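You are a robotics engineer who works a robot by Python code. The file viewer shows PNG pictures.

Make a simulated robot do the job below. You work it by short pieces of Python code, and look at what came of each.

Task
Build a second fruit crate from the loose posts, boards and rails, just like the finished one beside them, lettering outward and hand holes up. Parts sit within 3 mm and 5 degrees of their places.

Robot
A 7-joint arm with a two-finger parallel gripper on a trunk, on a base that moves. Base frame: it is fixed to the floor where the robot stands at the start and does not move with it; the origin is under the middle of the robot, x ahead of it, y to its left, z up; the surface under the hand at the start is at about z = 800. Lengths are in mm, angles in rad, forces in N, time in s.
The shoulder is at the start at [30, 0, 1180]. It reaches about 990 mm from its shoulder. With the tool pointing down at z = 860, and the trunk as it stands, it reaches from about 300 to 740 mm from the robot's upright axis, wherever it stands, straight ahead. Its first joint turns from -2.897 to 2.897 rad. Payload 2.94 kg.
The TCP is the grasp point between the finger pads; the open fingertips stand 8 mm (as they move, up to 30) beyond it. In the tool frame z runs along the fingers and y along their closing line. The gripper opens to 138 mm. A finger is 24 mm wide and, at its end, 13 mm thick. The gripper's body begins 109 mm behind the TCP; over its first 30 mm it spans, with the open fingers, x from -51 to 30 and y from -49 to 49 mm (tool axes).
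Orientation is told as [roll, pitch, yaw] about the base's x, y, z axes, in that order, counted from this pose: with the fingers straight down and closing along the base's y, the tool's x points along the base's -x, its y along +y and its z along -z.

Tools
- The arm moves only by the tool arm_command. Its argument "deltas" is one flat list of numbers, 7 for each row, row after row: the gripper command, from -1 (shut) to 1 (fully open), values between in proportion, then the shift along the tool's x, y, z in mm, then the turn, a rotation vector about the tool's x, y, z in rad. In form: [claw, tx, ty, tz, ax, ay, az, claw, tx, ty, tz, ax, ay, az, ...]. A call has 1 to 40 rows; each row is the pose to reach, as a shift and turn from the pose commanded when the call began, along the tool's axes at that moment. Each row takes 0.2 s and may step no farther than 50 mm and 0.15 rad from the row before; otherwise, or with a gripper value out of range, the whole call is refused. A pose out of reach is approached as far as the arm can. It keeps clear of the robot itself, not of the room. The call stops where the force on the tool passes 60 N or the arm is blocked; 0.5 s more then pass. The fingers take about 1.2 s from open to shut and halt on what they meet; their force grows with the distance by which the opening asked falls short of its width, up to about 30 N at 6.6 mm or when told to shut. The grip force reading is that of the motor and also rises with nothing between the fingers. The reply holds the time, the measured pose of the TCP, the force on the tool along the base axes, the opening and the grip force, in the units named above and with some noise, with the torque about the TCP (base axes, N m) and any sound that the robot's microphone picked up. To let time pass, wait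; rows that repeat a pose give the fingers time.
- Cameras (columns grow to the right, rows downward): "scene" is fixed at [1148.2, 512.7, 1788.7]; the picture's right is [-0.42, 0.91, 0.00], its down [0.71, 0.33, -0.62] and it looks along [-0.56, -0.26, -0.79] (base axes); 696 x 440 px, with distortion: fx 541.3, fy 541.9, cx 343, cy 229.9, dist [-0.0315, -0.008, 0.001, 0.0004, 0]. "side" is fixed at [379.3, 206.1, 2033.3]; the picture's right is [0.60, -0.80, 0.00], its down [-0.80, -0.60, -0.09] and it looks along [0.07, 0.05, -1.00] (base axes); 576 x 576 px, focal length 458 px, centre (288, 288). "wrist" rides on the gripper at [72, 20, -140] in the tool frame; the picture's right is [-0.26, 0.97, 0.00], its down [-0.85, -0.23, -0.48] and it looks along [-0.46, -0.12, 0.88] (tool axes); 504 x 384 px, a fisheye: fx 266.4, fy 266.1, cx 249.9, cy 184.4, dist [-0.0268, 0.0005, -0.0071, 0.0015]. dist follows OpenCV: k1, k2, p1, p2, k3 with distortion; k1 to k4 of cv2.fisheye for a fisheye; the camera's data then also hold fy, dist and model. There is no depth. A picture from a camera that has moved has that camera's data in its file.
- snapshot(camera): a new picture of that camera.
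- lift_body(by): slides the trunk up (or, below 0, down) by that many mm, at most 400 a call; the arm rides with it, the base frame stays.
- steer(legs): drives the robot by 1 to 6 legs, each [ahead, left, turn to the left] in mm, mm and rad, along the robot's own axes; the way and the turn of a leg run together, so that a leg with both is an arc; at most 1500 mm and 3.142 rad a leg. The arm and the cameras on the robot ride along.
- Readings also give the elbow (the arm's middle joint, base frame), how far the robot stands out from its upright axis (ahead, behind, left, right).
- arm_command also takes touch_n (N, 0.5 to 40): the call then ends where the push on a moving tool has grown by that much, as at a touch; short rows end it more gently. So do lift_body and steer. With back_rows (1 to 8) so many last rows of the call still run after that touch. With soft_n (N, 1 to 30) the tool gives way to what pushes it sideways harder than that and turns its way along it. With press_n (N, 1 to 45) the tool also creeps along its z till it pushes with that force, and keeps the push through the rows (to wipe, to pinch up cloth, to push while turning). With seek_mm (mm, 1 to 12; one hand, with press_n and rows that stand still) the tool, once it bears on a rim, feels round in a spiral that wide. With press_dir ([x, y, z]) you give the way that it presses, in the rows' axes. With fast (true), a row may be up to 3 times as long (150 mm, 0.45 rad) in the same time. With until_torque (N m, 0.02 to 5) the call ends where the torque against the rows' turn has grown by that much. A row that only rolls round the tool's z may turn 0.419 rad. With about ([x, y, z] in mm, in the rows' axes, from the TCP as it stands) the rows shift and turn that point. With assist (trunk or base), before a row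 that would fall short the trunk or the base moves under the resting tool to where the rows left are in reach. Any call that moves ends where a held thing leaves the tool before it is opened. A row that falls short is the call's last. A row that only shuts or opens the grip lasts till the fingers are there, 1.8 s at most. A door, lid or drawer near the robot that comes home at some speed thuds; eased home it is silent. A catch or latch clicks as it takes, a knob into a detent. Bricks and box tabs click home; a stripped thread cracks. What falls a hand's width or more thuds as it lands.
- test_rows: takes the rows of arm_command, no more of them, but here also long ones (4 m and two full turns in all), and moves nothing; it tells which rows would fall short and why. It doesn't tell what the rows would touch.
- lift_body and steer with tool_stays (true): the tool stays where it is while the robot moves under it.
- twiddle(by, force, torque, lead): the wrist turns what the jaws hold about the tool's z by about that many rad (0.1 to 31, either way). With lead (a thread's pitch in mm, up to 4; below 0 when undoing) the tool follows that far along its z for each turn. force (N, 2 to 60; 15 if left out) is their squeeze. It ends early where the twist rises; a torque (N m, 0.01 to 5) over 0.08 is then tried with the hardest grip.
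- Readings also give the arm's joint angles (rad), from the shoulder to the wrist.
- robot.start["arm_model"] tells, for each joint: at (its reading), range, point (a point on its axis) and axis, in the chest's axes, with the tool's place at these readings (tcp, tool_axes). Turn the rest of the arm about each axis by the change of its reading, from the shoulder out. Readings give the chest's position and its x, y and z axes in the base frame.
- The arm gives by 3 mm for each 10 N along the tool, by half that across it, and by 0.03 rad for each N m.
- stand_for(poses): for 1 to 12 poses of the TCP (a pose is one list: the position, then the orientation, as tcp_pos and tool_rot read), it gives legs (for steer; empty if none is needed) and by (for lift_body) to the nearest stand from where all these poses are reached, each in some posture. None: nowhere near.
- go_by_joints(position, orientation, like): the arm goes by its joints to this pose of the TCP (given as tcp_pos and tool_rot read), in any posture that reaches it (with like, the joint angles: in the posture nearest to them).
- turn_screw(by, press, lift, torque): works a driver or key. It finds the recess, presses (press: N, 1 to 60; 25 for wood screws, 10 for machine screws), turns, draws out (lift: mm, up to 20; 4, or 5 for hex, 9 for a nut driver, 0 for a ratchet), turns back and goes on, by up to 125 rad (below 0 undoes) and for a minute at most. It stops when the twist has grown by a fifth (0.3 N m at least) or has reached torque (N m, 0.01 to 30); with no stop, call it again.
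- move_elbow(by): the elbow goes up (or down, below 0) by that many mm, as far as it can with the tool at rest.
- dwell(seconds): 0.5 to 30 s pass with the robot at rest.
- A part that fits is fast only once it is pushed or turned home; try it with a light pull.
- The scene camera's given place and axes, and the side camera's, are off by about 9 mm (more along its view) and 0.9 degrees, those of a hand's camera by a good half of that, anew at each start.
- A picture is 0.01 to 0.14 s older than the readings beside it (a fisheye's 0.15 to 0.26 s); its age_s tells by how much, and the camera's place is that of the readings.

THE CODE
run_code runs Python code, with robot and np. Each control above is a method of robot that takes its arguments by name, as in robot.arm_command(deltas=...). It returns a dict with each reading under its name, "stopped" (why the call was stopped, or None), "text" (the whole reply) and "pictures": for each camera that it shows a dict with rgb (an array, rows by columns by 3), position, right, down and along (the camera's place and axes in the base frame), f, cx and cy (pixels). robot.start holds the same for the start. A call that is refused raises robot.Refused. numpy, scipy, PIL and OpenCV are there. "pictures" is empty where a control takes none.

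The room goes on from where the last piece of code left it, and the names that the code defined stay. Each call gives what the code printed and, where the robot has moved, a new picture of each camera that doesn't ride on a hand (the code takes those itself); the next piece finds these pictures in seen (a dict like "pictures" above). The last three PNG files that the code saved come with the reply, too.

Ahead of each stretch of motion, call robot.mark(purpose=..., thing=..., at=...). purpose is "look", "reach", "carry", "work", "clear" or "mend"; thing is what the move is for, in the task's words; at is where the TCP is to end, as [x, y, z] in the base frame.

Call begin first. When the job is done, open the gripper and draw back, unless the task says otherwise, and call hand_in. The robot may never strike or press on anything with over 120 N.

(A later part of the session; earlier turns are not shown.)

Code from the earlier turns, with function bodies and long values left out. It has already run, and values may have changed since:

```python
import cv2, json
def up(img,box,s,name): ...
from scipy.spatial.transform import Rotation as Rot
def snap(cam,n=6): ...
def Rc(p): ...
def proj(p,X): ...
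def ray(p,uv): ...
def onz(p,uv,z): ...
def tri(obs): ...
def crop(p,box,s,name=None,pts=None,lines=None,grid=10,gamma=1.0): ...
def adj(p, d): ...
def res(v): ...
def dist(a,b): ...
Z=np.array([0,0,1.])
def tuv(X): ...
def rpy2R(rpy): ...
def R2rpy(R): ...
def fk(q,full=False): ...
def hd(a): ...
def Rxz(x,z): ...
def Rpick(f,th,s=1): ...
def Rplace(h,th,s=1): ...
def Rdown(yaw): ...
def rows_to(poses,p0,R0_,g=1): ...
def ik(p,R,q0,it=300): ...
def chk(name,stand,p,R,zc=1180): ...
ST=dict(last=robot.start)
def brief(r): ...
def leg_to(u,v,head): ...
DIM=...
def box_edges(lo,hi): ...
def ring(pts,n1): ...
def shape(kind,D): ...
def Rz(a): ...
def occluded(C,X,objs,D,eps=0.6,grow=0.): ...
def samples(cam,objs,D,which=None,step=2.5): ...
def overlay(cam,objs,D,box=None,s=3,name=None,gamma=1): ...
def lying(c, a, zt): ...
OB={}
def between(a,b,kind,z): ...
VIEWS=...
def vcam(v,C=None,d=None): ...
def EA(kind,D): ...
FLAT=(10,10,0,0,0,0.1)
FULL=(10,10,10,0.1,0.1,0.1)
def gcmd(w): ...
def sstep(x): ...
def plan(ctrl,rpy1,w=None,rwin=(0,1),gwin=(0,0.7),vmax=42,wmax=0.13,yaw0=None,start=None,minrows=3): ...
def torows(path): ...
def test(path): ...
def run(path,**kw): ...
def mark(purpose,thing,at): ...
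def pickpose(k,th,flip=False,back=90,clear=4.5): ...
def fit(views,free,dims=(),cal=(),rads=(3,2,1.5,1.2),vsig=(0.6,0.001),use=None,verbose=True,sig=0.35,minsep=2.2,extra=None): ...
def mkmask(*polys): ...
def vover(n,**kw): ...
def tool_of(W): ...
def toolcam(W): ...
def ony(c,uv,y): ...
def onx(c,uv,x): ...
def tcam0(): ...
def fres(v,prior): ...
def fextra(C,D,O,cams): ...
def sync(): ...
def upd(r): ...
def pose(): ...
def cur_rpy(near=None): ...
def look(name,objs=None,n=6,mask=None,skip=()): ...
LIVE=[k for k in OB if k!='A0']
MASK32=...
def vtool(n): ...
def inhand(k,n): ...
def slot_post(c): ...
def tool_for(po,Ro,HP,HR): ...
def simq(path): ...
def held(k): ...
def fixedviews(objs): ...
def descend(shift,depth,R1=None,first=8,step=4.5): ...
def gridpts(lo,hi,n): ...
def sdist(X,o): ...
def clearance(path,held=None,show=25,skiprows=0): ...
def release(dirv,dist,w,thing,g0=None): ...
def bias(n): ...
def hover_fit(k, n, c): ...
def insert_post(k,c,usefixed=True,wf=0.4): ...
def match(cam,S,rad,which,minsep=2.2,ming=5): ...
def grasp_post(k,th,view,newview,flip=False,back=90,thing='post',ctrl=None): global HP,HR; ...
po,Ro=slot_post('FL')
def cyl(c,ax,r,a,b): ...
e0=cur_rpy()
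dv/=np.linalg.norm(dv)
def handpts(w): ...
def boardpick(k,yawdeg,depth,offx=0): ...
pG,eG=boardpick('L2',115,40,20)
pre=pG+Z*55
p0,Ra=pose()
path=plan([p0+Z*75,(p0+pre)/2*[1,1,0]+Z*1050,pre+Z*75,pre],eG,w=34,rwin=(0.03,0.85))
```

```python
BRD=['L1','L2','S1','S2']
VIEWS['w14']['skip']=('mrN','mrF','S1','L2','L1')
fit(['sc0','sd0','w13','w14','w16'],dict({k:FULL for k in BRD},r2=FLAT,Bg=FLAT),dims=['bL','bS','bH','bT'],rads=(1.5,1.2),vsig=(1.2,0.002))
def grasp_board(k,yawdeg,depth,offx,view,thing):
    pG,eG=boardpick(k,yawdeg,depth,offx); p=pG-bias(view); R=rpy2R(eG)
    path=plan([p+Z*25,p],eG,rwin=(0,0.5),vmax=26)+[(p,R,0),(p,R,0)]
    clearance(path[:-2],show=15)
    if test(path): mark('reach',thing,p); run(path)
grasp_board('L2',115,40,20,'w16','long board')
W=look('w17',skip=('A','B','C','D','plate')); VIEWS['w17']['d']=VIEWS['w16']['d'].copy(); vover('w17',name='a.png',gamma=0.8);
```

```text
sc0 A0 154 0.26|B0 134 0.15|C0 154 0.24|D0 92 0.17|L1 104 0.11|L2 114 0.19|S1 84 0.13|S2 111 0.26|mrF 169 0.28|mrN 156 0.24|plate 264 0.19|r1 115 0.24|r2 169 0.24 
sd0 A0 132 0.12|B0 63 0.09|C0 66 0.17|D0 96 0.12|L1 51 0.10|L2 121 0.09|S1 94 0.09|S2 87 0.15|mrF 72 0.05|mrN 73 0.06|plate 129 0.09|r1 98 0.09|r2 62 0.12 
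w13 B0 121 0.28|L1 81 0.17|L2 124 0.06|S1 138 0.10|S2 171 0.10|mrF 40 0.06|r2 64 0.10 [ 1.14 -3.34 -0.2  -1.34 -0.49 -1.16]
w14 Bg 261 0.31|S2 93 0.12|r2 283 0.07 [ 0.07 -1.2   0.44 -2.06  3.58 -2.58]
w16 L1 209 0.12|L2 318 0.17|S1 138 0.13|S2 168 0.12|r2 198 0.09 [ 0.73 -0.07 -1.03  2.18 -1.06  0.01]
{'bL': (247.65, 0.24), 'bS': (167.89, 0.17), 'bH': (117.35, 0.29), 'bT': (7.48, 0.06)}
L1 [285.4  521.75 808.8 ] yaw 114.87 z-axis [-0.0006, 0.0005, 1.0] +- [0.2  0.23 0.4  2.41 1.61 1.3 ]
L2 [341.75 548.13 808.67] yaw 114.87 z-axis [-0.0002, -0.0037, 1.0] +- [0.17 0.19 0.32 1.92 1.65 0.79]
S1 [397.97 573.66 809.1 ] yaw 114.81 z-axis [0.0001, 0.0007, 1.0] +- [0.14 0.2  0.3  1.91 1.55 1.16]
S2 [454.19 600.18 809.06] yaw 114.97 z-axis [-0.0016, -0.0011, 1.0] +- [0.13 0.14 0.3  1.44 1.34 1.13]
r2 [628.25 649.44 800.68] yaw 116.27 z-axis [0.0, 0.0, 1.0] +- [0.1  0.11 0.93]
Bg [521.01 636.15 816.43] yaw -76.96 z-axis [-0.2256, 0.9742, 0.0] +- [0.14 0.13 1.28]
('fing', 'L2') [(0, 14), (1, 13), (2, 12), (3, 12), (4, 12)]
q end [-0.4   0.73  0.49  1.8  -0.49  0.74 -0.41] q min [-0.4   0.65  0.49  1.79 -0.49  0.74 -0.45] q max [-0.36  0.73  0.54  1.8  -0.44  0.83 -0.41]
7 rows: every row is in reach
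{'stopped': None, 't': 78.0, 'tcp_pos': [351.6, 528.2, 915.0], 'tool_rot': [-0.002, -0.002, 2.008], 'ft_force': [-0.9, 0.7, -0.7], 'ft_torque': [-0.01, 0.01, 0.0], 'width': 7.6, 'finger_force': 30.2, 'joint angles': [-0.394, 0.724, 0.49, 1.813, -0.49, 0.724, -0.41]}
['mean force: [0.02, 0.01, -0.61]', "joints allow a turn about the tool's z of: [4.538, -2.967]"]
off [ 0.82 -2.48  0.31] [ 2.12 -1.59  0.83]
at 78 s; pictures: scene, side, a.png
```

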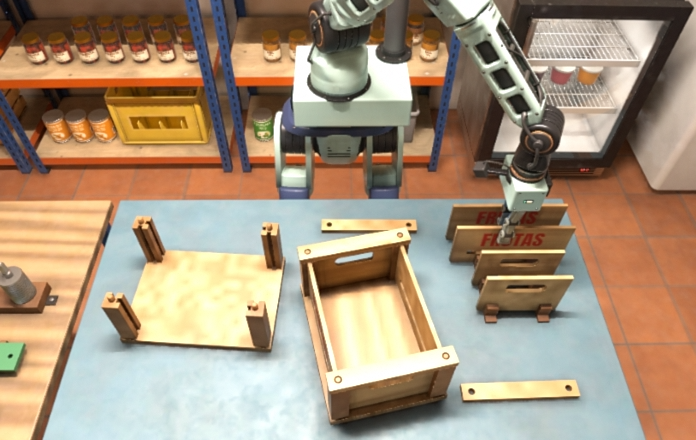

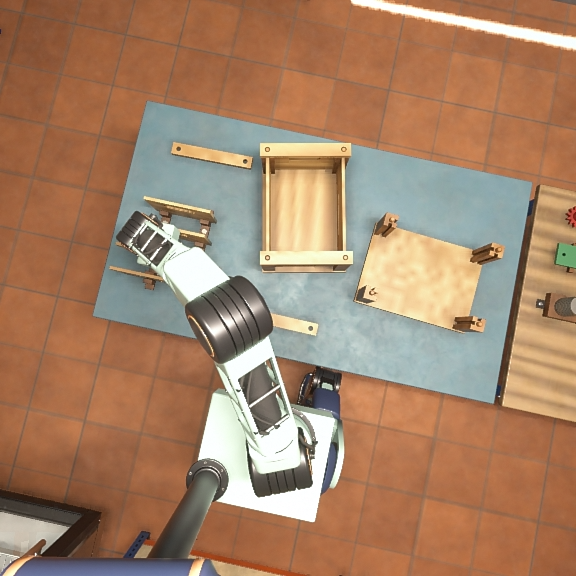

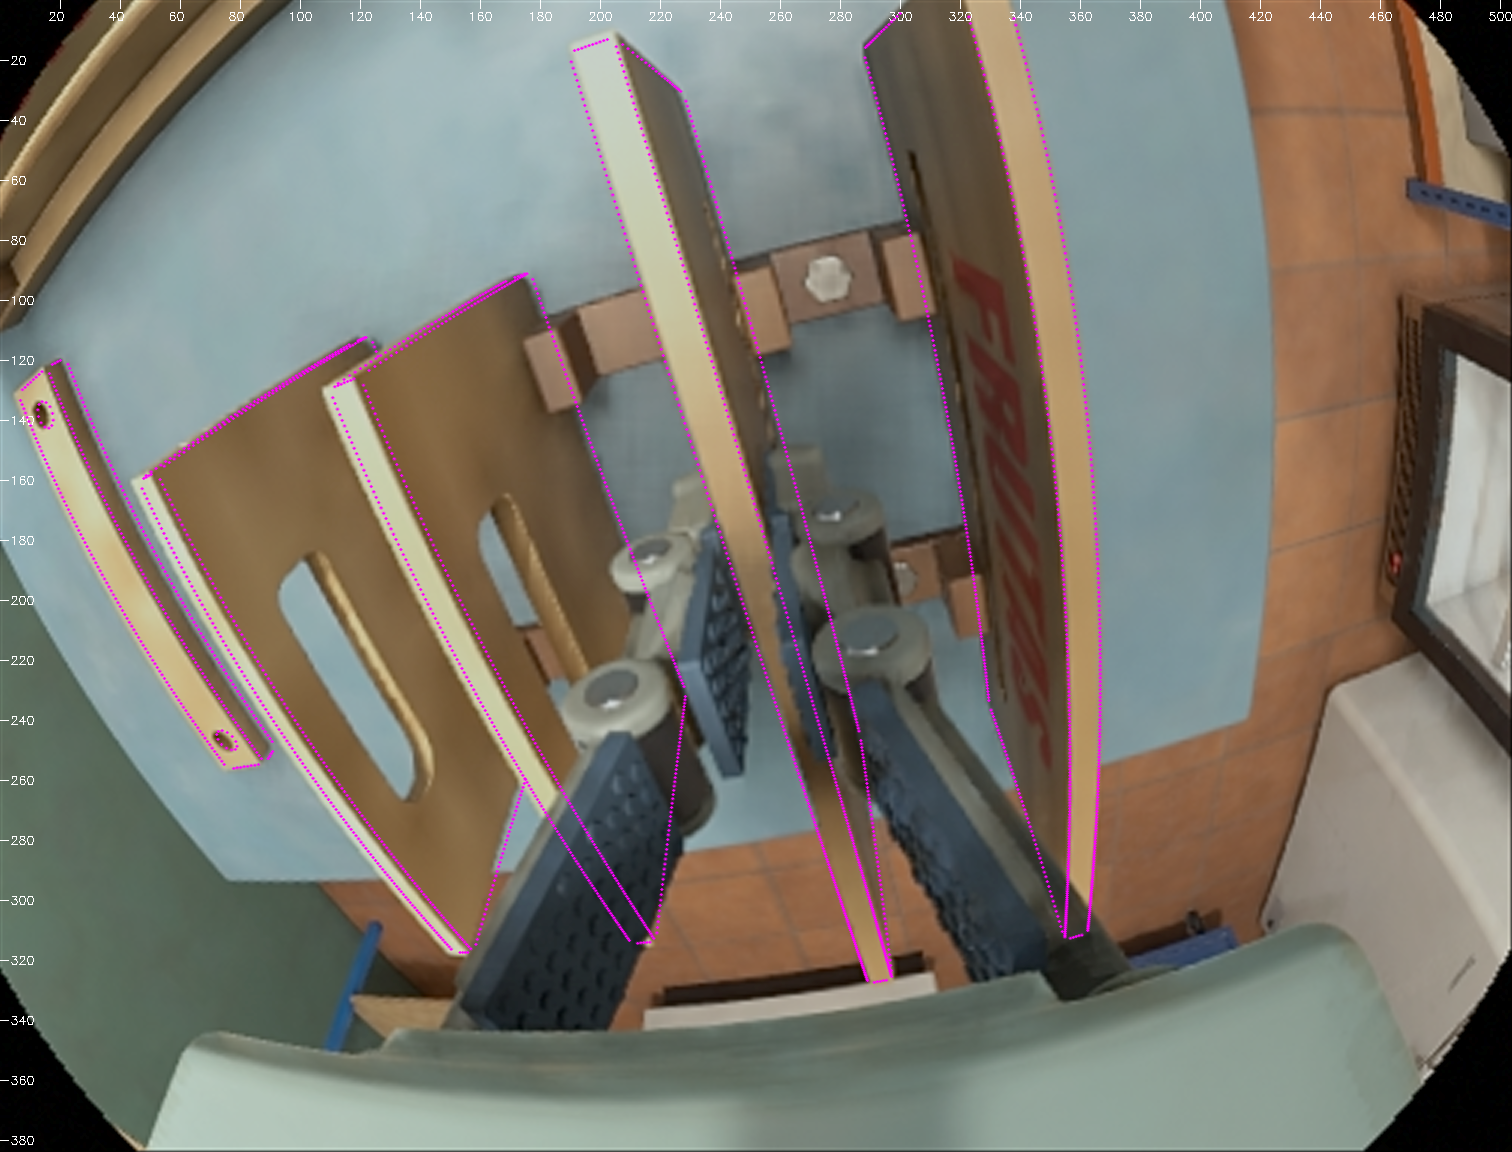

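```python
MASK8=mkmask([(222,158),(232,158),(246,195),(252,262),(236,280),(212,325),(200,342),(148,342),(186,236),(202,184)],[(254,146),(276,146),(278,162),(298,162),(300,200),(314,208),(314,236),(382,330),(322,330),(284,262),(270,256),(256,200)])
W['mask']=MASK8
def freeze(k,view):
    OB[k+'_0']=dict(OB[k])
    for n in VIEWS:
        if n!=view: VIEWS[n]['objs']=[k+'_0' if x==k else x for x in VIEWS[n]['objs']]
freeze('L2','w17')
OB['L2']['pivot']=np.array([0,0,80.])
fit(['w17'],{'L2':(2,2,0.3,0.01,0.01,0.01)},vsig=(1.5,0.002),rads=(3,2,1.5,1.2))
HP,HR=inhand('L2','w17'); print(HP,HR.round(4).tolist())
def slot_board(side):
    pl=OB['plate']; U,V=pl['R'][:,0],pl['R'][:,1]
    c,ax={'far':(U*DIM['hx']/2,V),'near':(-U*DIM['hx']/2,-V),'right':(-V*DIM['hy']/2,U),'left':(V*DIM['hy']/2,U)}[side]
    return pl['p']+c,np.stack([ax,np.cross(Z,ax),Z],1)
LOG=[]
def run(path,**kw):
    p0,Ra=pose(); Q=simq(path); q0=np.array(ST['last']['joint angles'])
    r=upd(robot.arm_command(deltas=torows(path),**kw)); ST['g']=path[-1][2]; brief(r)
    p,R=pose(); print('off',p-path[-1][0],Rot.from_matrix(R@path[-1][1].T).as_rotvec()*1e3)
    LOG.append(dict(p0=p0,R0=Ra,q0=q0,Q=Q,pt=path[-1][0],Rt=path[-1][1],p1=p,R1=R,q1=np.array(r['joint angles']),stopped=r['stopped'],Rb=np.array(r['chest axes']).T,kw=kw)); return r
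po,Ro=slot_board('far'); pT,eT=tool_for(po,Ro,HP,HR); print(po,pT,eT)
p0,Ra=pose(); hov=pT+Z*(DIM['H']+20)
def multi(segs):
    # one flowing path through several Bezier segments: [(ctrl, rpy_end, rwin)]
    pass
path=plan([p0+Z*130,p0+Z*200,(p0+hov)/2*[1,1,0]+Z*1130,hov+Z*50,hov+Z*60,hov],eT,rwin=(0.25,0.85),vmax=44); path.append(path[-1])
clearance(path,held='L2',show=25); test(path)
print(np.array([tuv(p)[0] for p,R,w in path]))
```

```text
w17 L1 324 0.12|L2 276 0.19|S1 130 0.09|S2 185 0.10|r2 214 0.09 [ 1.19 -0.23  0.8   1.75  0.85  0.68]
L2 [341.74 548.15 808.56] yaw 114.87 z-axis [-0.009, -0.008, 0.9999] +- [0.09 0.12 0.29 3.39 2.32 0.65]
[-22.03  -0.92 106.12] [[-1.0, -0.0007, 0.0036], [-0.0006, 0.9999, 0.0107], [-0.0036, 0.0107, -0.9999]]
[786.12  32.6  818.25] [794.02  12.45 924.45] [0.01 0.   1.93]
('held', 'rack') [(0, -8)]
('held', 'mrN') [(5, 18)]
('held', 'A') [(19, 17), (20, 7), (21, 7)]
('held', 'B') [(19, 17), (20, 7), (21, 7)]
q end [ 0.7   0.8   0.34  1.1  -0.26  1.29 -1.88] q min [-0.38  0.26  0.34  1.09 -0.47  0.76 -1.88] q max [ 0.7   0.8   0.63  1.88 -0.15  1.34 -0.43]
22 rows: every row is in reach
[[ 541.65  329.97  934.68]
 [ 542.37  327.4   970.52]
 [ 546.08  314.18 1010.28]
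 [ 553.74  286.82 1041.28]
 [ 563.61  251.57 1062.32]
 [ 574.32  213.32 1076.82]
 [ 585.38  173.86 1087.32]
 [ 596.59  133.82 1095.19]
 [ 607.88   93.49 1101.2 ]
 [ 619.23   52.99 1105.82]
 [ 630.6    12.38 1109.33]
 [ 641.99  -28.29 1111.92]
 [ 653.39  -69.   1113.69]
 [ 664.8  -109.74 1114.72]
 [ 676.21 -150.49 1114.97]
 [ 687.63 -191.23 1114.33]
 [ 699.03 -231.94 1112.48]
 [ 710.38 -272.49 1108.43]
 [ 721.32 -311.55 1097.24]
 [ 724.83 -324.07 1074.51]
 [ 724.89 -324.28 1063.93]
 [ 724.89 -324.28 1063.93]]
at 78 s; pictures: scene, side
```

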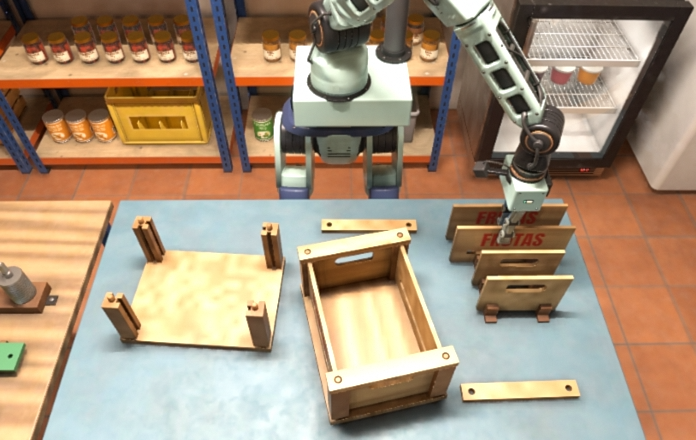

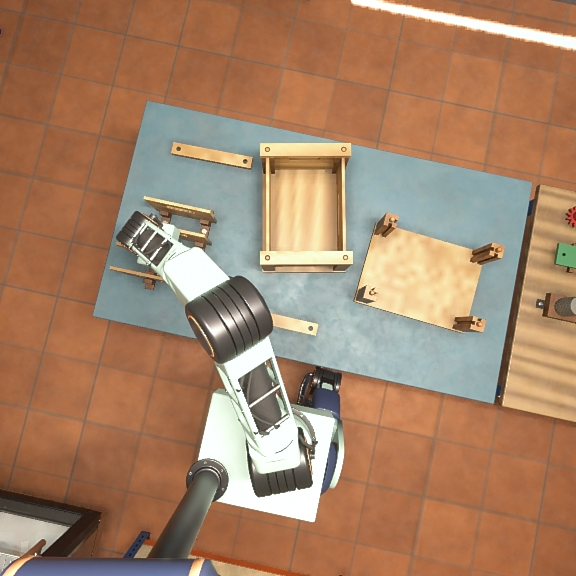

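```python
path=plan([p0+Z*140,p0+Z*235,(p0+hov)/2*[1,1,0]+Z*1115,hov+Z*35,hov+Z*60,hov],eT,rwin=(0.25,0.85),vmax=44); path.append(path[-1])
clearance(path,held='L2',show=30)
if test(path):
    mark('carry','long board',pT); run(path)
    OB['L2_g']=dict(OB['L2']); VIEWS['w17']['objs']=['L2_g' if x=='L2' else x for x in VIEWS['w17']['objs']]
    held('L2')
    W=look('w18',mask=MASK8); vover('w18',name='a.png',gamma=0.8)
```

```text
('held', 'table') [(0, 27)]
('held', 'rack') [(0, -8), (1, 28)]
('held', 'mrN') [(5, 26)]
('held', 'A') [(19, 17), (20, 7), (21, 7)]
('held', 'B') [(19, 17), (20, 7), (21, 7)]
q end [ 0.7   0.8   0.33  1.1  -0.25  1.29 -1.88] q min [-0.38  0.26  0.33  1.08 -0.47  0.77 -1.89] q max [ 0.7   0.8   0.63  1.87 -0.15  1.33 -0.43]
22 rows: every row is in reach
{'stopped': None, 't': 82.6, 'tcp_pos': [793.7, 12.4, 1063.4], 'tool_rot': [0.014, 0.003, 1.939], 'ft_force': [0.3, 0.0, -1.1], 'ft_torque': [0.0, -0.01, 0.04], 'width': 7.6, 'finger_force': 30.0, 'joint angles': [0.702, 0.806, 0.339, 1.094, -0.262, 1.293, -1.883]}
["joints allow a turn about the tool's z of: [5.411, -1.222]"]
off [-0.98  1.09  0.07] [-3.64  4.98  1.46]
at 83 s; pictures: scene, side, a.png
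```

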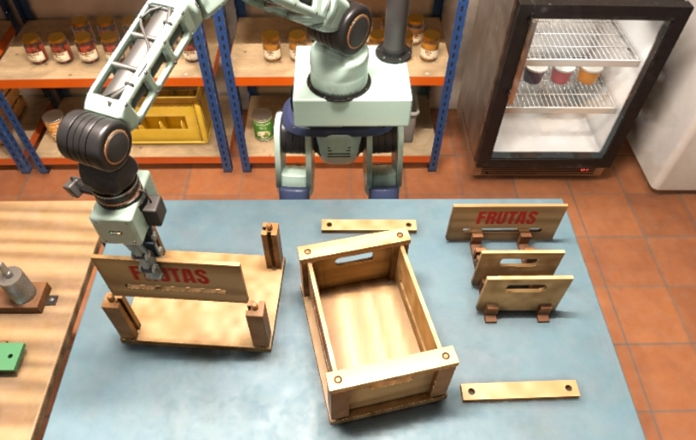

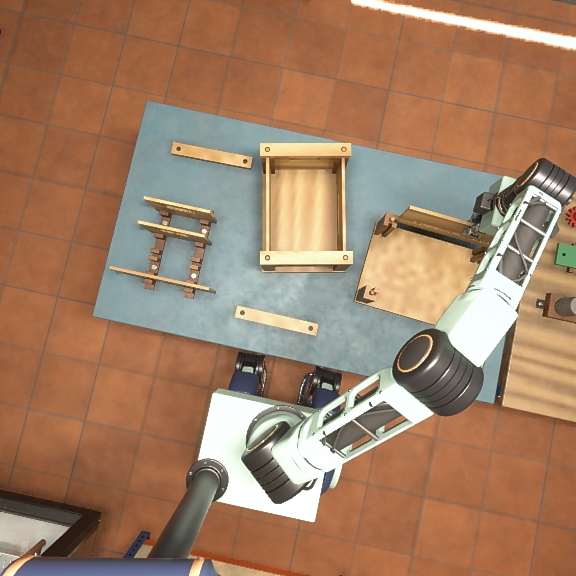

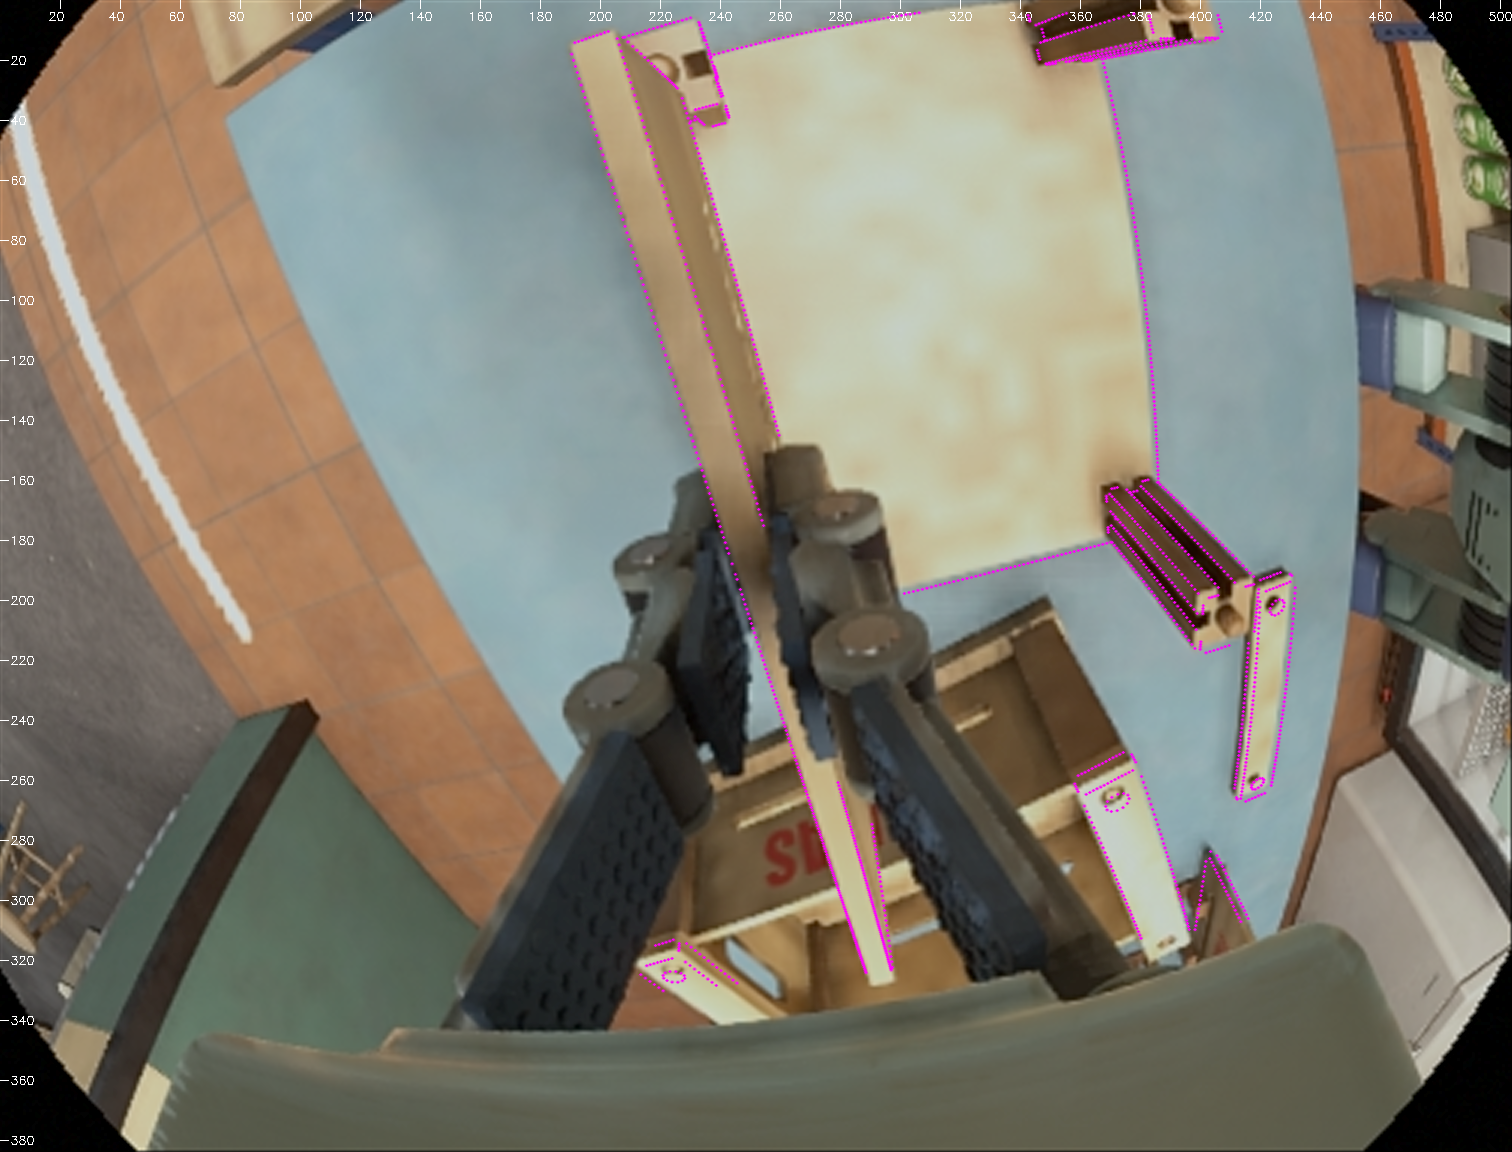

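```python
def armmask(cam):
    r=ST['last']; o=np.array(r['chest position']); Rb=np.array(r['chest axes']).T
    ps=fk(np.array(r['joint angles']),True)[2]@Rb.T+o; p,R=pose(); S=[]
    S+=[(x,75) for x in np.linspace(ps[1],ps[3],10)]+[(x,52) for x in np.linspace(ps[3],ps[5],12)]
    for k,(X,rr) in handpts(r['width']).items(): S+=[(x,max(rr,9 if k=='fing' else 14)) for x in X@R.T+p]
    m=np.zeros(cam['rgb'].shape[:2],np.uint8)
    for x,rr in S:
        d=(x-cam['position'])@cam['along']
        if d<50: continue
        u,v=proj(cam,x)[0]
        if abs(u)<3000 and abs(v)<3000: cv2.circle(m,(int(round(u)),int(round(v))),int(np.ceil(rr*cam['f']/d)),1,-1)
    return m
def fixedviews(objs=None):
    for n,c,k in (('sct','scene','sc'),('sdt','side','sd')):
        VIEWS[n]=dict(img=snap(c,8),cal=k,objs=list(objs or LIVE)); VIEWS[n]['img']['mask']=armmask(vcam(VIEWS[n]))
POSTS={'FR':'A','NR':'D','NL':'C','FL':'B'}
SIDE={'far':('FR','FL'),'near':('NL','NR'),'right':('NR','FR'),'left':('NL','FL')}
def seat_posts():
    for c,k in POSTS.items():
        po,Ro=slot_post(c); OB[k]=dict(kind='post',p=po,R=Ro)
def board_err(k,side,show=True):
    # target from the two posts' tops
    a,b=[OB[POSTS[c]] for c in SIDE[side]]; ta,tb=[o['p']+o['R'][:,2]*DIM['H'] for o in (a,b)]
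    ax=tb-ta; ax[2]=0; ax/=np.linalg.norm(ax); Ro=np.stack([ax,np.cross(Z,ax),Z],1); o=OB[k]
    if o['R'][:,0]@ax<0: Ro=Ro@Rz(180)
    top=(ta+tb)/2; e=Ro.T@(o['p']-top); rot=Rot.from_matrix(Ro.T@o['R']).as_rotvec()
    if show: print('board bottom - post tops (along, across, up)',e,'rot mrad',rot*1e3,'post gap',np.linalg.norm(ta-tb))
    return top,Ro,e,rot
def measure_board(k,side,view,rads=(3,2,1.5,1.2)):
    global HP,HR
    fixedviews(); old=OB['plate']['p'].copy()
    fit(['sct','sdt'],{'plate':FLAT},use=['plate'],rads=(1.5,1.2),verbose=False); print('plate',OB['plate']['p']-old,np.degrees(np.arctan2(OB['plate']['R'][1,0],OB['plate']['R'][0,0]))); seat_posts()
    stat=['plate','A','B','C','D','mrN','mrF']+[x for x in PLACED]
    VIEWS[view]['skip']=(k,); fit([view],{},use=stat,vsig=(1.5,0.002),rads=rads,verbose=False)
    p,R=vtool(view); OB[k]=dict(kind=OB[k]['kind'],p=p+R@HP,R=R@HR,pivot=-HR.T@HP+np.array([0,0,-20]))
    VIEWS[view]['skip']=(); board_err(k,side)
    fr_={x:(0.4,0.4,0,0.004,0.004,0.02) for x in 'ABCD'}; fr_[k]=(1,1,1,0.01,0.01,0.004)
    fit(['sct','sdt',view],fr_,use=stat+[k],vsig=(1.5,0.002),rads=(1.5,1.2))
    HP,HR=inhand(k,view); print('in hand',HP,Rot.from_matrix(HR).as_rotvec(),HR[:,2].round(4).tolist()); return board_err(k,side)
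PLACED=[]
top,Ro,e,rot=measure_board('L2','far','w18')
vover('w18',box=(170,0,330,160),s=8,name='a.png',gamma=1); vover('sct',box=(80,240,290,360),s=8,name='b.png');
```

```text
plate [-0.03  0.11  0.  ] 20.833546804831464
board bottom - post tops (along, across, up) [ 1.03  2.08 24.88] rot mrad [ 5.97 -1.63  1.  ] post gap 265.8412838744619
sct A 90 0.19|B 49 0.12|C 73 0.13|L2 71 0.62|mrF 169 0.28|mrN 156 0.23|plate 151 0.19 
sdt B 39 0.08|C 25 0.08|L2 68 0.18|mrF 72 0.05|mrN 73 0.06|plate 34 0.14 
w18 A 28 0.13|C 152 0.10|D 35 0.09|L2 282 0.25|mrF 39 0.06|mrN 76 0.17|plate 117 0.11 [ 1.57  1.56 -4.53 -2.6  -1.14 -0.45]
A [833.24 -91.47 818.25] yaw 111.05 z-axis [-0.0011, 0.0017, 1.0] +- [0.18 0.2  1.83 2.   5.86]
B [738.61 157.12 818.25] yaw -158.10 z-axis [-0.0019, 0.0012, 1.0] +- [0.24 0.21 2.28 2.38 7.29]
C [565.26  90.66 818.25] yaw -69.04 z-axis [-0.0008, 0.0003, 1.0] +- [0.18 0.16 1.76 1.93 5.46]
D [ 659.32 -157.47  818.25] yaw 21.19 z-axis [-0.0025, -0.0003, 1.0] +- [0.24 0.24 2.48 2.38 9.99]
L2 [783.64  32.41 961.1 ] yaw 110.98 z-axis [0.0028, 0.0045, 1.0] +- [0.12 0.18 0.36 2.72 1.69 0.72]
in hand [-21.34  -0.97 107.76] [-0.   -3.14 -0.02] [-0.0001, 0.0106, -0.9999]
board bottom - post tops (along, across, up) [ 0.2   2.18 23.38] rot mrad [4.23 3.17 1.99] post gap 265.96554557771987
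at 83 s; pictures: a.png, b.png
```

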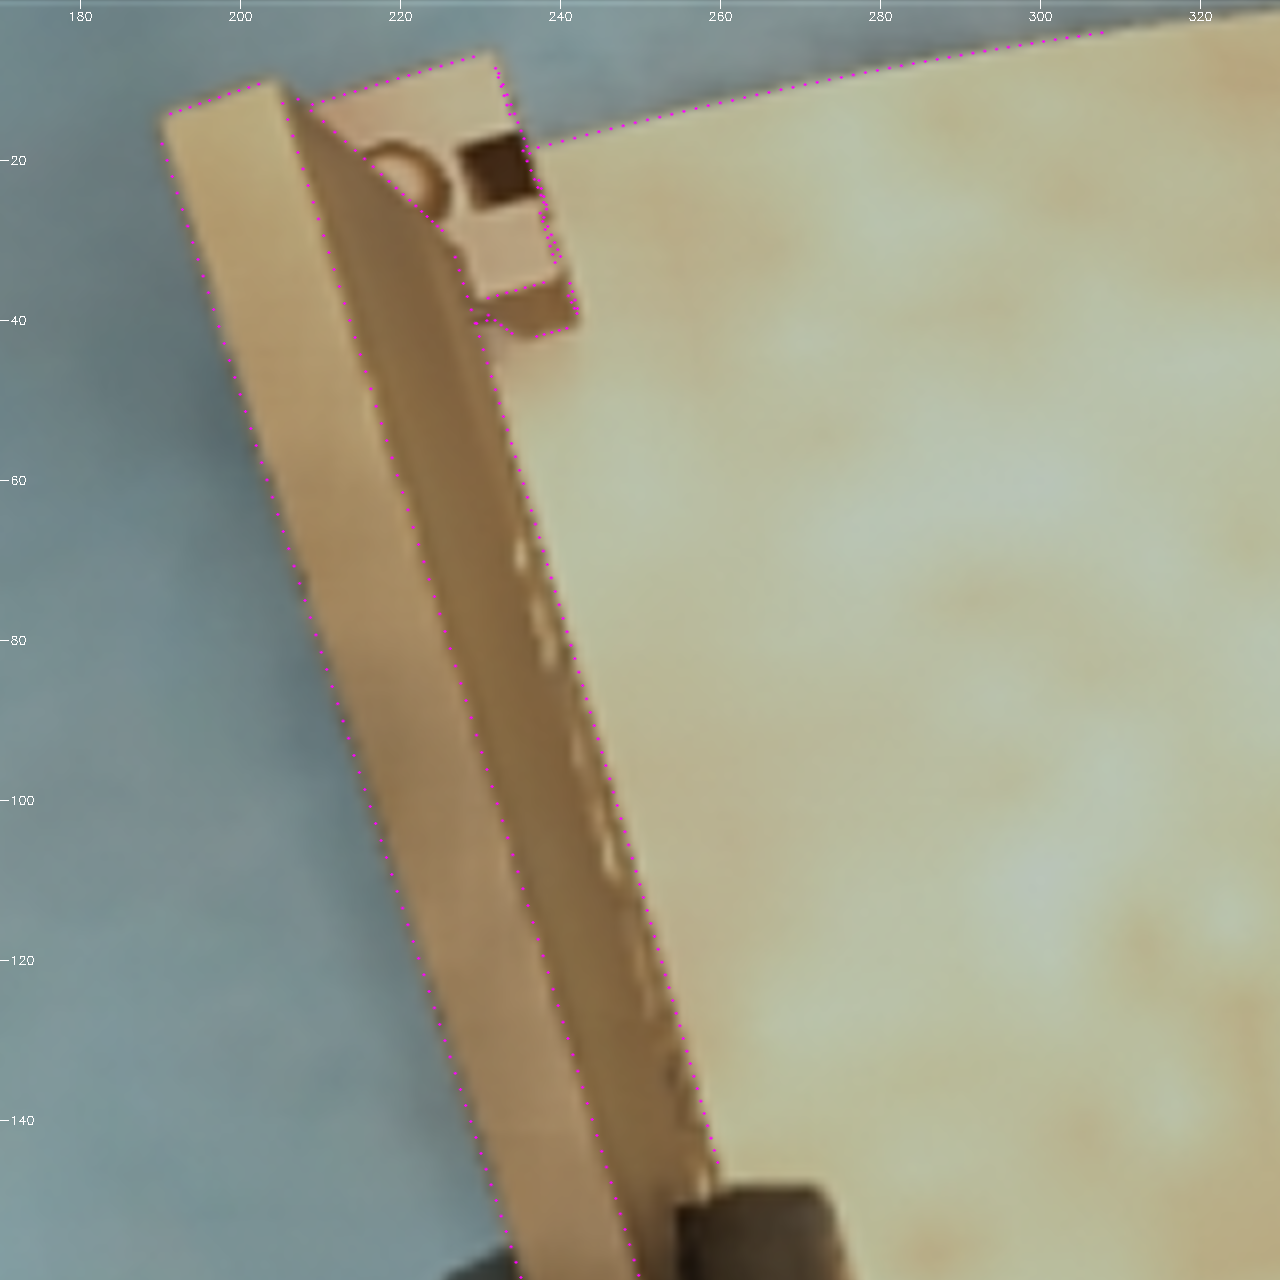

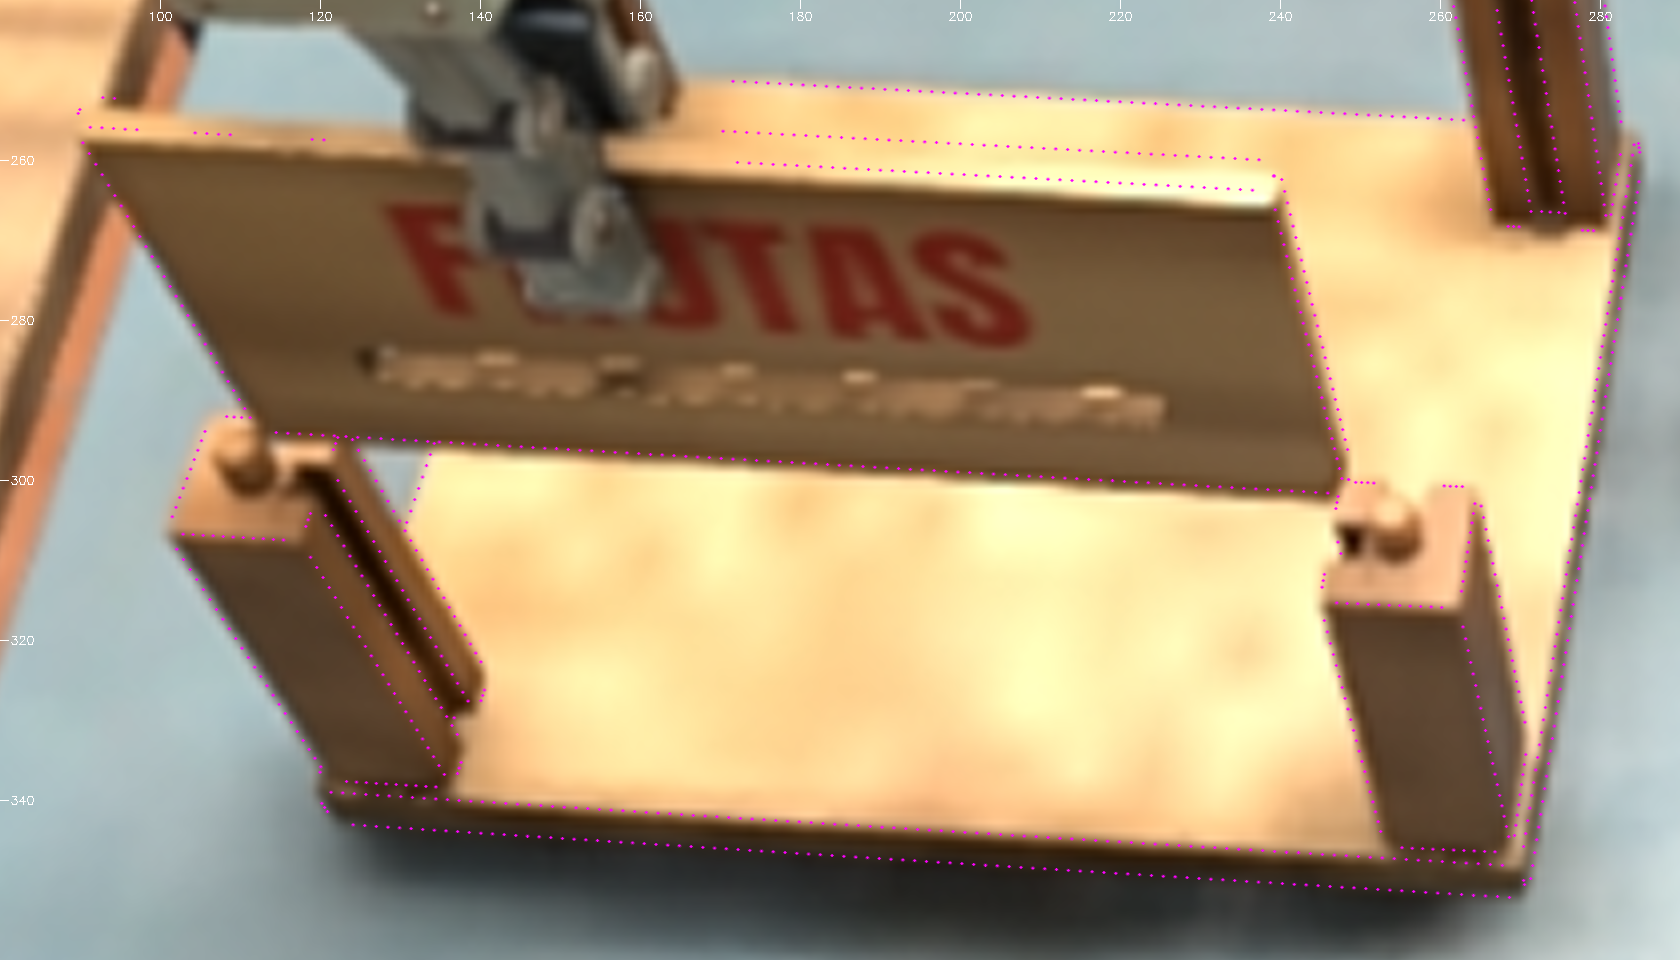

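```python
def corr_pose(k,top,Ro):
    # tool shift and new orientation that put the held part's origin over 'top' with axes Ro
    p0,Ra=pose(); o=OB[k]; dR=Ro@o['R'].T; R1=dR@Ra
    shift=(top-o['p'])-(R1-Ra)@HP; shift[2]=0; return shift,R1
Ro_=OB['L2']['R']
shift,R1=corr_pose('L2',top,Ro); print(shift)
p0,Ra=pose(); w=ST['g']
path=[(p0+shift*0.7-Z*5,R1,w),(p0+shift-Z*11,R1,w),(p0+shift-Z*14,R1,w),(p0+shift-Z*14,R1,w),(p0+shift-Z*14,R1,w)]
run(path); held('L2')
W=look('w19',mask=MASK8); 
top,Ro,e,rot=measure_board('L2','far','w19')
vover('w19',box=(170,0,330,160),s=8,name='a.png',gamma=1); vover('sct',box=(80,240,290,360),s=8,name='b.png');
```

```text
[1.76 0.09 0.  ]
{'stopped': None, 't': 83.6, 'tcp_pos': [794.5, 11.6, 1050.5], 'tool_rot': [0.007, 0.004, 1.929], 'ft_force': [1.2, 0.4, -0.8], 'ft_torque': [-0.08, -0.06, -0.02], 'width': 7.6, 'finger_force': 29.8, 'joint angles': [0.707, 0.813, 0.335, 1.121, -0.262, 1.251, -1.873]}
['mean force: [-0.13, -0.19, -1.35]', "joints allow a turn about the tool's z of: [5.411, -1.396]"]
off [-0.57 -0.82  0.75] [-0.22 -4.67 -6.6 ]
plate [-0.03  0.05  0.  ] 20.775734136483166
board bottom - post tops (along, across, up) [-1.    0.05  4.64] rot mrad [-4.24  3.92 -5.85] post gap 265.8412838744619
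sct A 85 0.17|B 47 0.11|C 73 0.15|L2 136 0.20|mrF 169 0.28|mrN 156 0.23|plate 147 0.17 
sdt B 39 0.09|C 25 0.10|L2 70 0.08|mrF 72 0.06|mrN 73 0.06|plate 34 0.15 
w19 A 23 0.16|C 164 0.09|D 28 0.11|L2 271 0.14|mrF 25 0.17|mrN 65 0.12|plate 116 0.11 [ 1.2  -0.96  0.17 -0.46 -1.55 -0.09]
A [833.26 -91.41 818.25] yaw 111.31 z-axis [0.0006, 0.0003, 1.0] +- [0.2  0.21 1.91 2.16 6.21]
B [738.67 157.14 818.25] yaw -158.15 z-axis [-0.0024, 0.0016, 1.0] +- [0.24 0.21 2.31 2.39 7.4 ]
C [565.22  90.72 818.25] yaw -68.96 z-axis [-0.0016, -0.0002, 1.0] +- [0.17 0.16 1.74 1.87 5.37]
D [ 659.29 -157.44  818.25] yaw 20.07 z-axis [-0.003, -0.0002, 1.0] +- [ 0.25  0.25  2.67  2.41 10.6 ]
L2 [785.98  31.99 943.64] yaw 110.40 z-axis [-0.0032, 0.0024, 1.0] +- [0.11 0.18 0.25 2.02 1.37 0.7 ]
in hand [-21.7   -0.75 106.45] [0.   3.14 0.01] [0.0004, 0.0089, -1.0]
board bottom - post tops (along, across, up) [-0.97  0.24  5.92] rot mrad [-2.17  3.4  -8.61] post gap 266.2106276850137
at 84 s; pictures: scene, side, a.png, b.png
```

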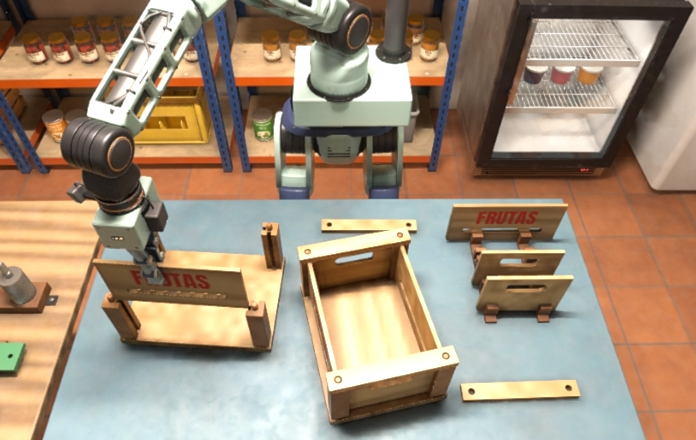

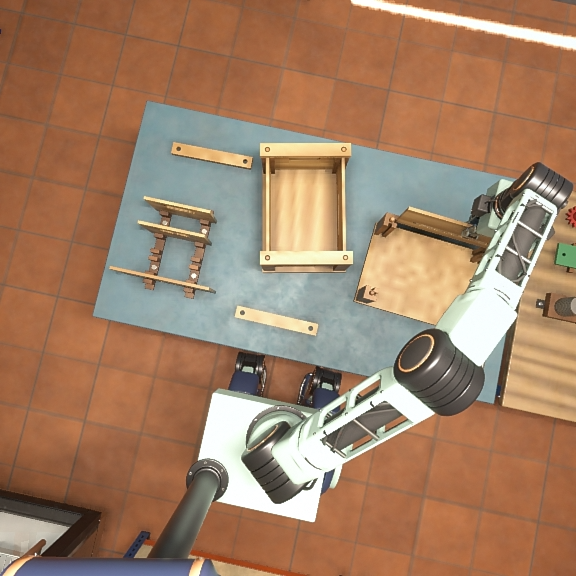

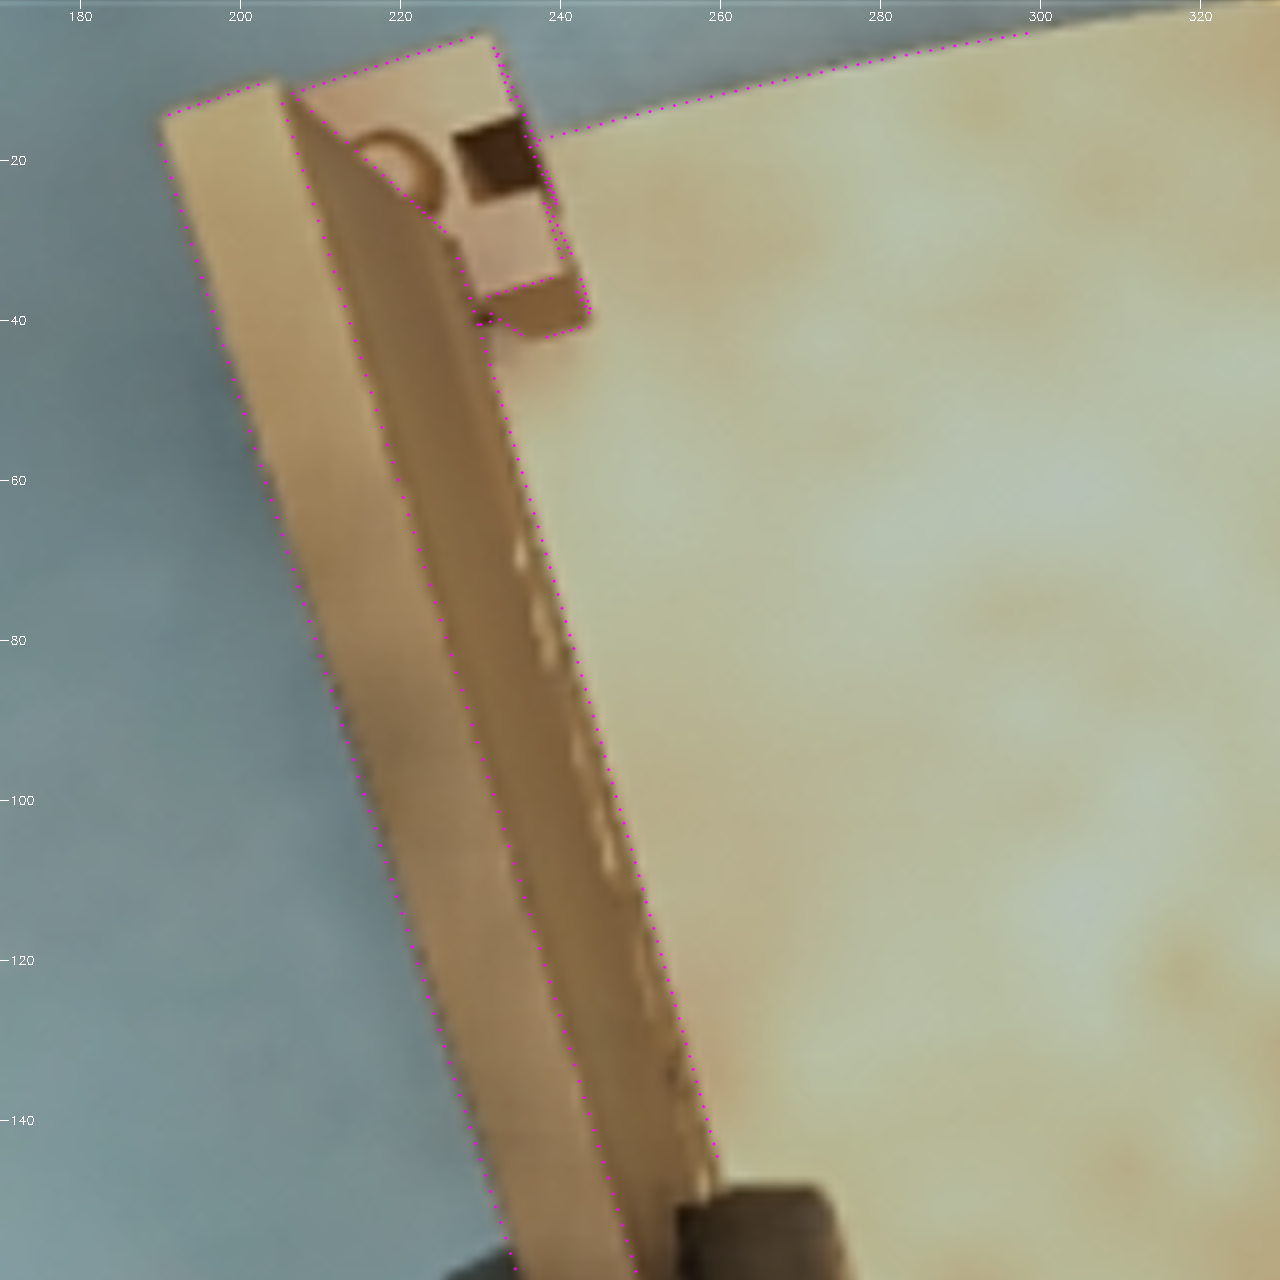

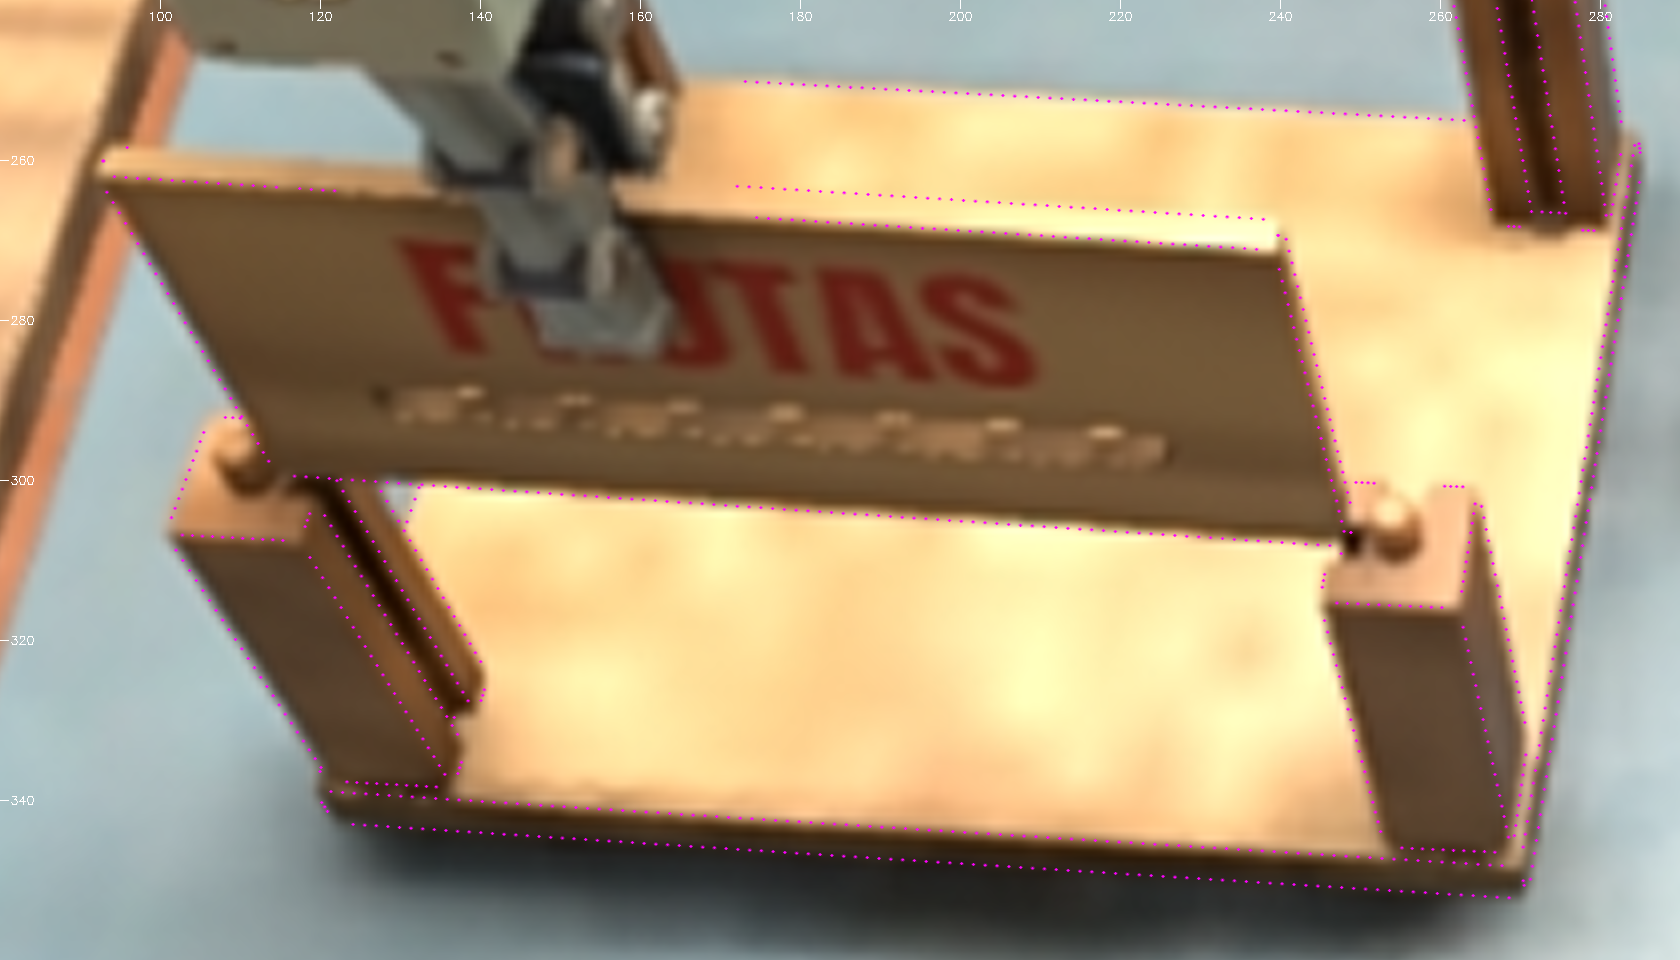

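```python
def jerr(L):
    q=L['q1']; pp,RR,ps,ax=fk(q,True); Rb=L['Rb']
    J=np.vstack([np.cross(ax,pp-ps).T/300,ax.T])
    e=np.r_[Rb.T@(L['p1']-L['pt'])/300,Rb.T@Rot.from_matrix(L['R1']@L['Rt'].T).as_rotvec()]
    return np.linalg.pinv(J)@e*1e3
for L in LOG:
    print('err by pose',jerr(L)); print('err by joints',(L['q1']-L['Q'][-1])*1e3); Q=np.vstack([L['q0'],L['Q']]); print((np.diff(Q,axis=0)*1e3)[-5:])
print(ST['last']['chest position'],ST['last']['chest axes'])
```

```text
err by pose [-4.24  0.46 -1.33 -1.28 -2.57  5.69  2.25]
err by joints [ 2.55  5.37  8.94 -7.32 -9.32  7.92  0.68]
[[  24.95   82.72  -17.32 -130.34  -13.94   47.49  -55.07]
 [  18.18   96.23  -16.23 -145.65  -14.52   48.28  -52.21]
 [   7.42   49.57   -7.65  -28.45   -8.75  -21.32  -17.05]
 [   0.92    8.22   -1.88   16.33   -2.41  -24.08    2.39]
 [   0.      0.     -0.      0.     -0.     -0.      0.  ]]
err by pose [ 2.54 -6.56 -0.77  9.62  1.43 -7.87  5.42]
err by joints [ 4.67 -3.64 -1.87  5.46  0.87 -8.53  1.61]
[[  0.55   1.58  -0.26  11.62   1.57 -14.85   6.21]
 [ -0.35   6.57  -1.28   5.64  -1.68 -11.98   1.41]
 [  0.13   2.5   -0.59   4.29  -0.76  -6.65   0.78]
 [  0.     0.    -0.     0.    -0.    -0.     0.  ]
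 [  0.     0.    -0.     0.    -0.    -0.     0.  ]]
[150.3, 54.1, 1178.7] [[0.9042, 0.427, -0.0001], [-0.427, 0.9042, 0.0], [0.0001, 0.0, 1.0]]
at 84 s; pictures: none, as the robot has not moved
```

```python
def slide_in(k,top,Ro,e,thing,touch=8,first=3):
    shift,R1=corr_pose(k,top,Ro); p0,Ra=pose(); w=ST['g']; depth=e[2]+DIM['H']+4; print('shift',shift,'depth',depth)
    path=[(p0+shift-Z*first*0.5,R1,w),(p0+shift-Z*first,R1,w)]
    n=int(np.ceil((depth-first)/5))
    path+=[(p0+shift-Z*(first+(depth-first)*i/n),R1,w) for i in range(1,n+1)]
    mark('carry',thing,p0+shift-Z*(depth-4)); r=run(path,touch_n=touch); print('went down',p0[2]-pose()[0][2],'of',depth-4); return r
Ro2=Ro@Rz(np.degrees(-0.001))
r=slide_in('L2',top,Ro2,e,'long board')
held('L2'); W=look('tmp',mask=MASK8); vover('tmp',name='a.png'); del VIEWS['tmp']
```

```text
shift [0.37 0.79 0.  ] depth 129.39665314910772
{'stopped': None, 't': 89.5, 'tcp_pos': [795.1, 13.2, 925.4], 'tool_rot': [0.005, 0.003, 1.937], 'ft_force': [-1.2, 1.2, 6.2], 'ft_torque': [-0.07, 0.06, 0.02], 'width': 7.6, 'finger_force': 29.8, 'joint angles': [0.695, 0.967, 0.302, 1.215, -0.298, 1.009, -1.852]}
["joints allow a turn about the tool's z of: [5.585, -1.396]"]
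off [0.93 1.01 3.19] [ 1.67 -5.14  1.13]
went down 126.20897731855723 of 125.39665314910772
at 90 s; pictures: scene, side, a.png
```

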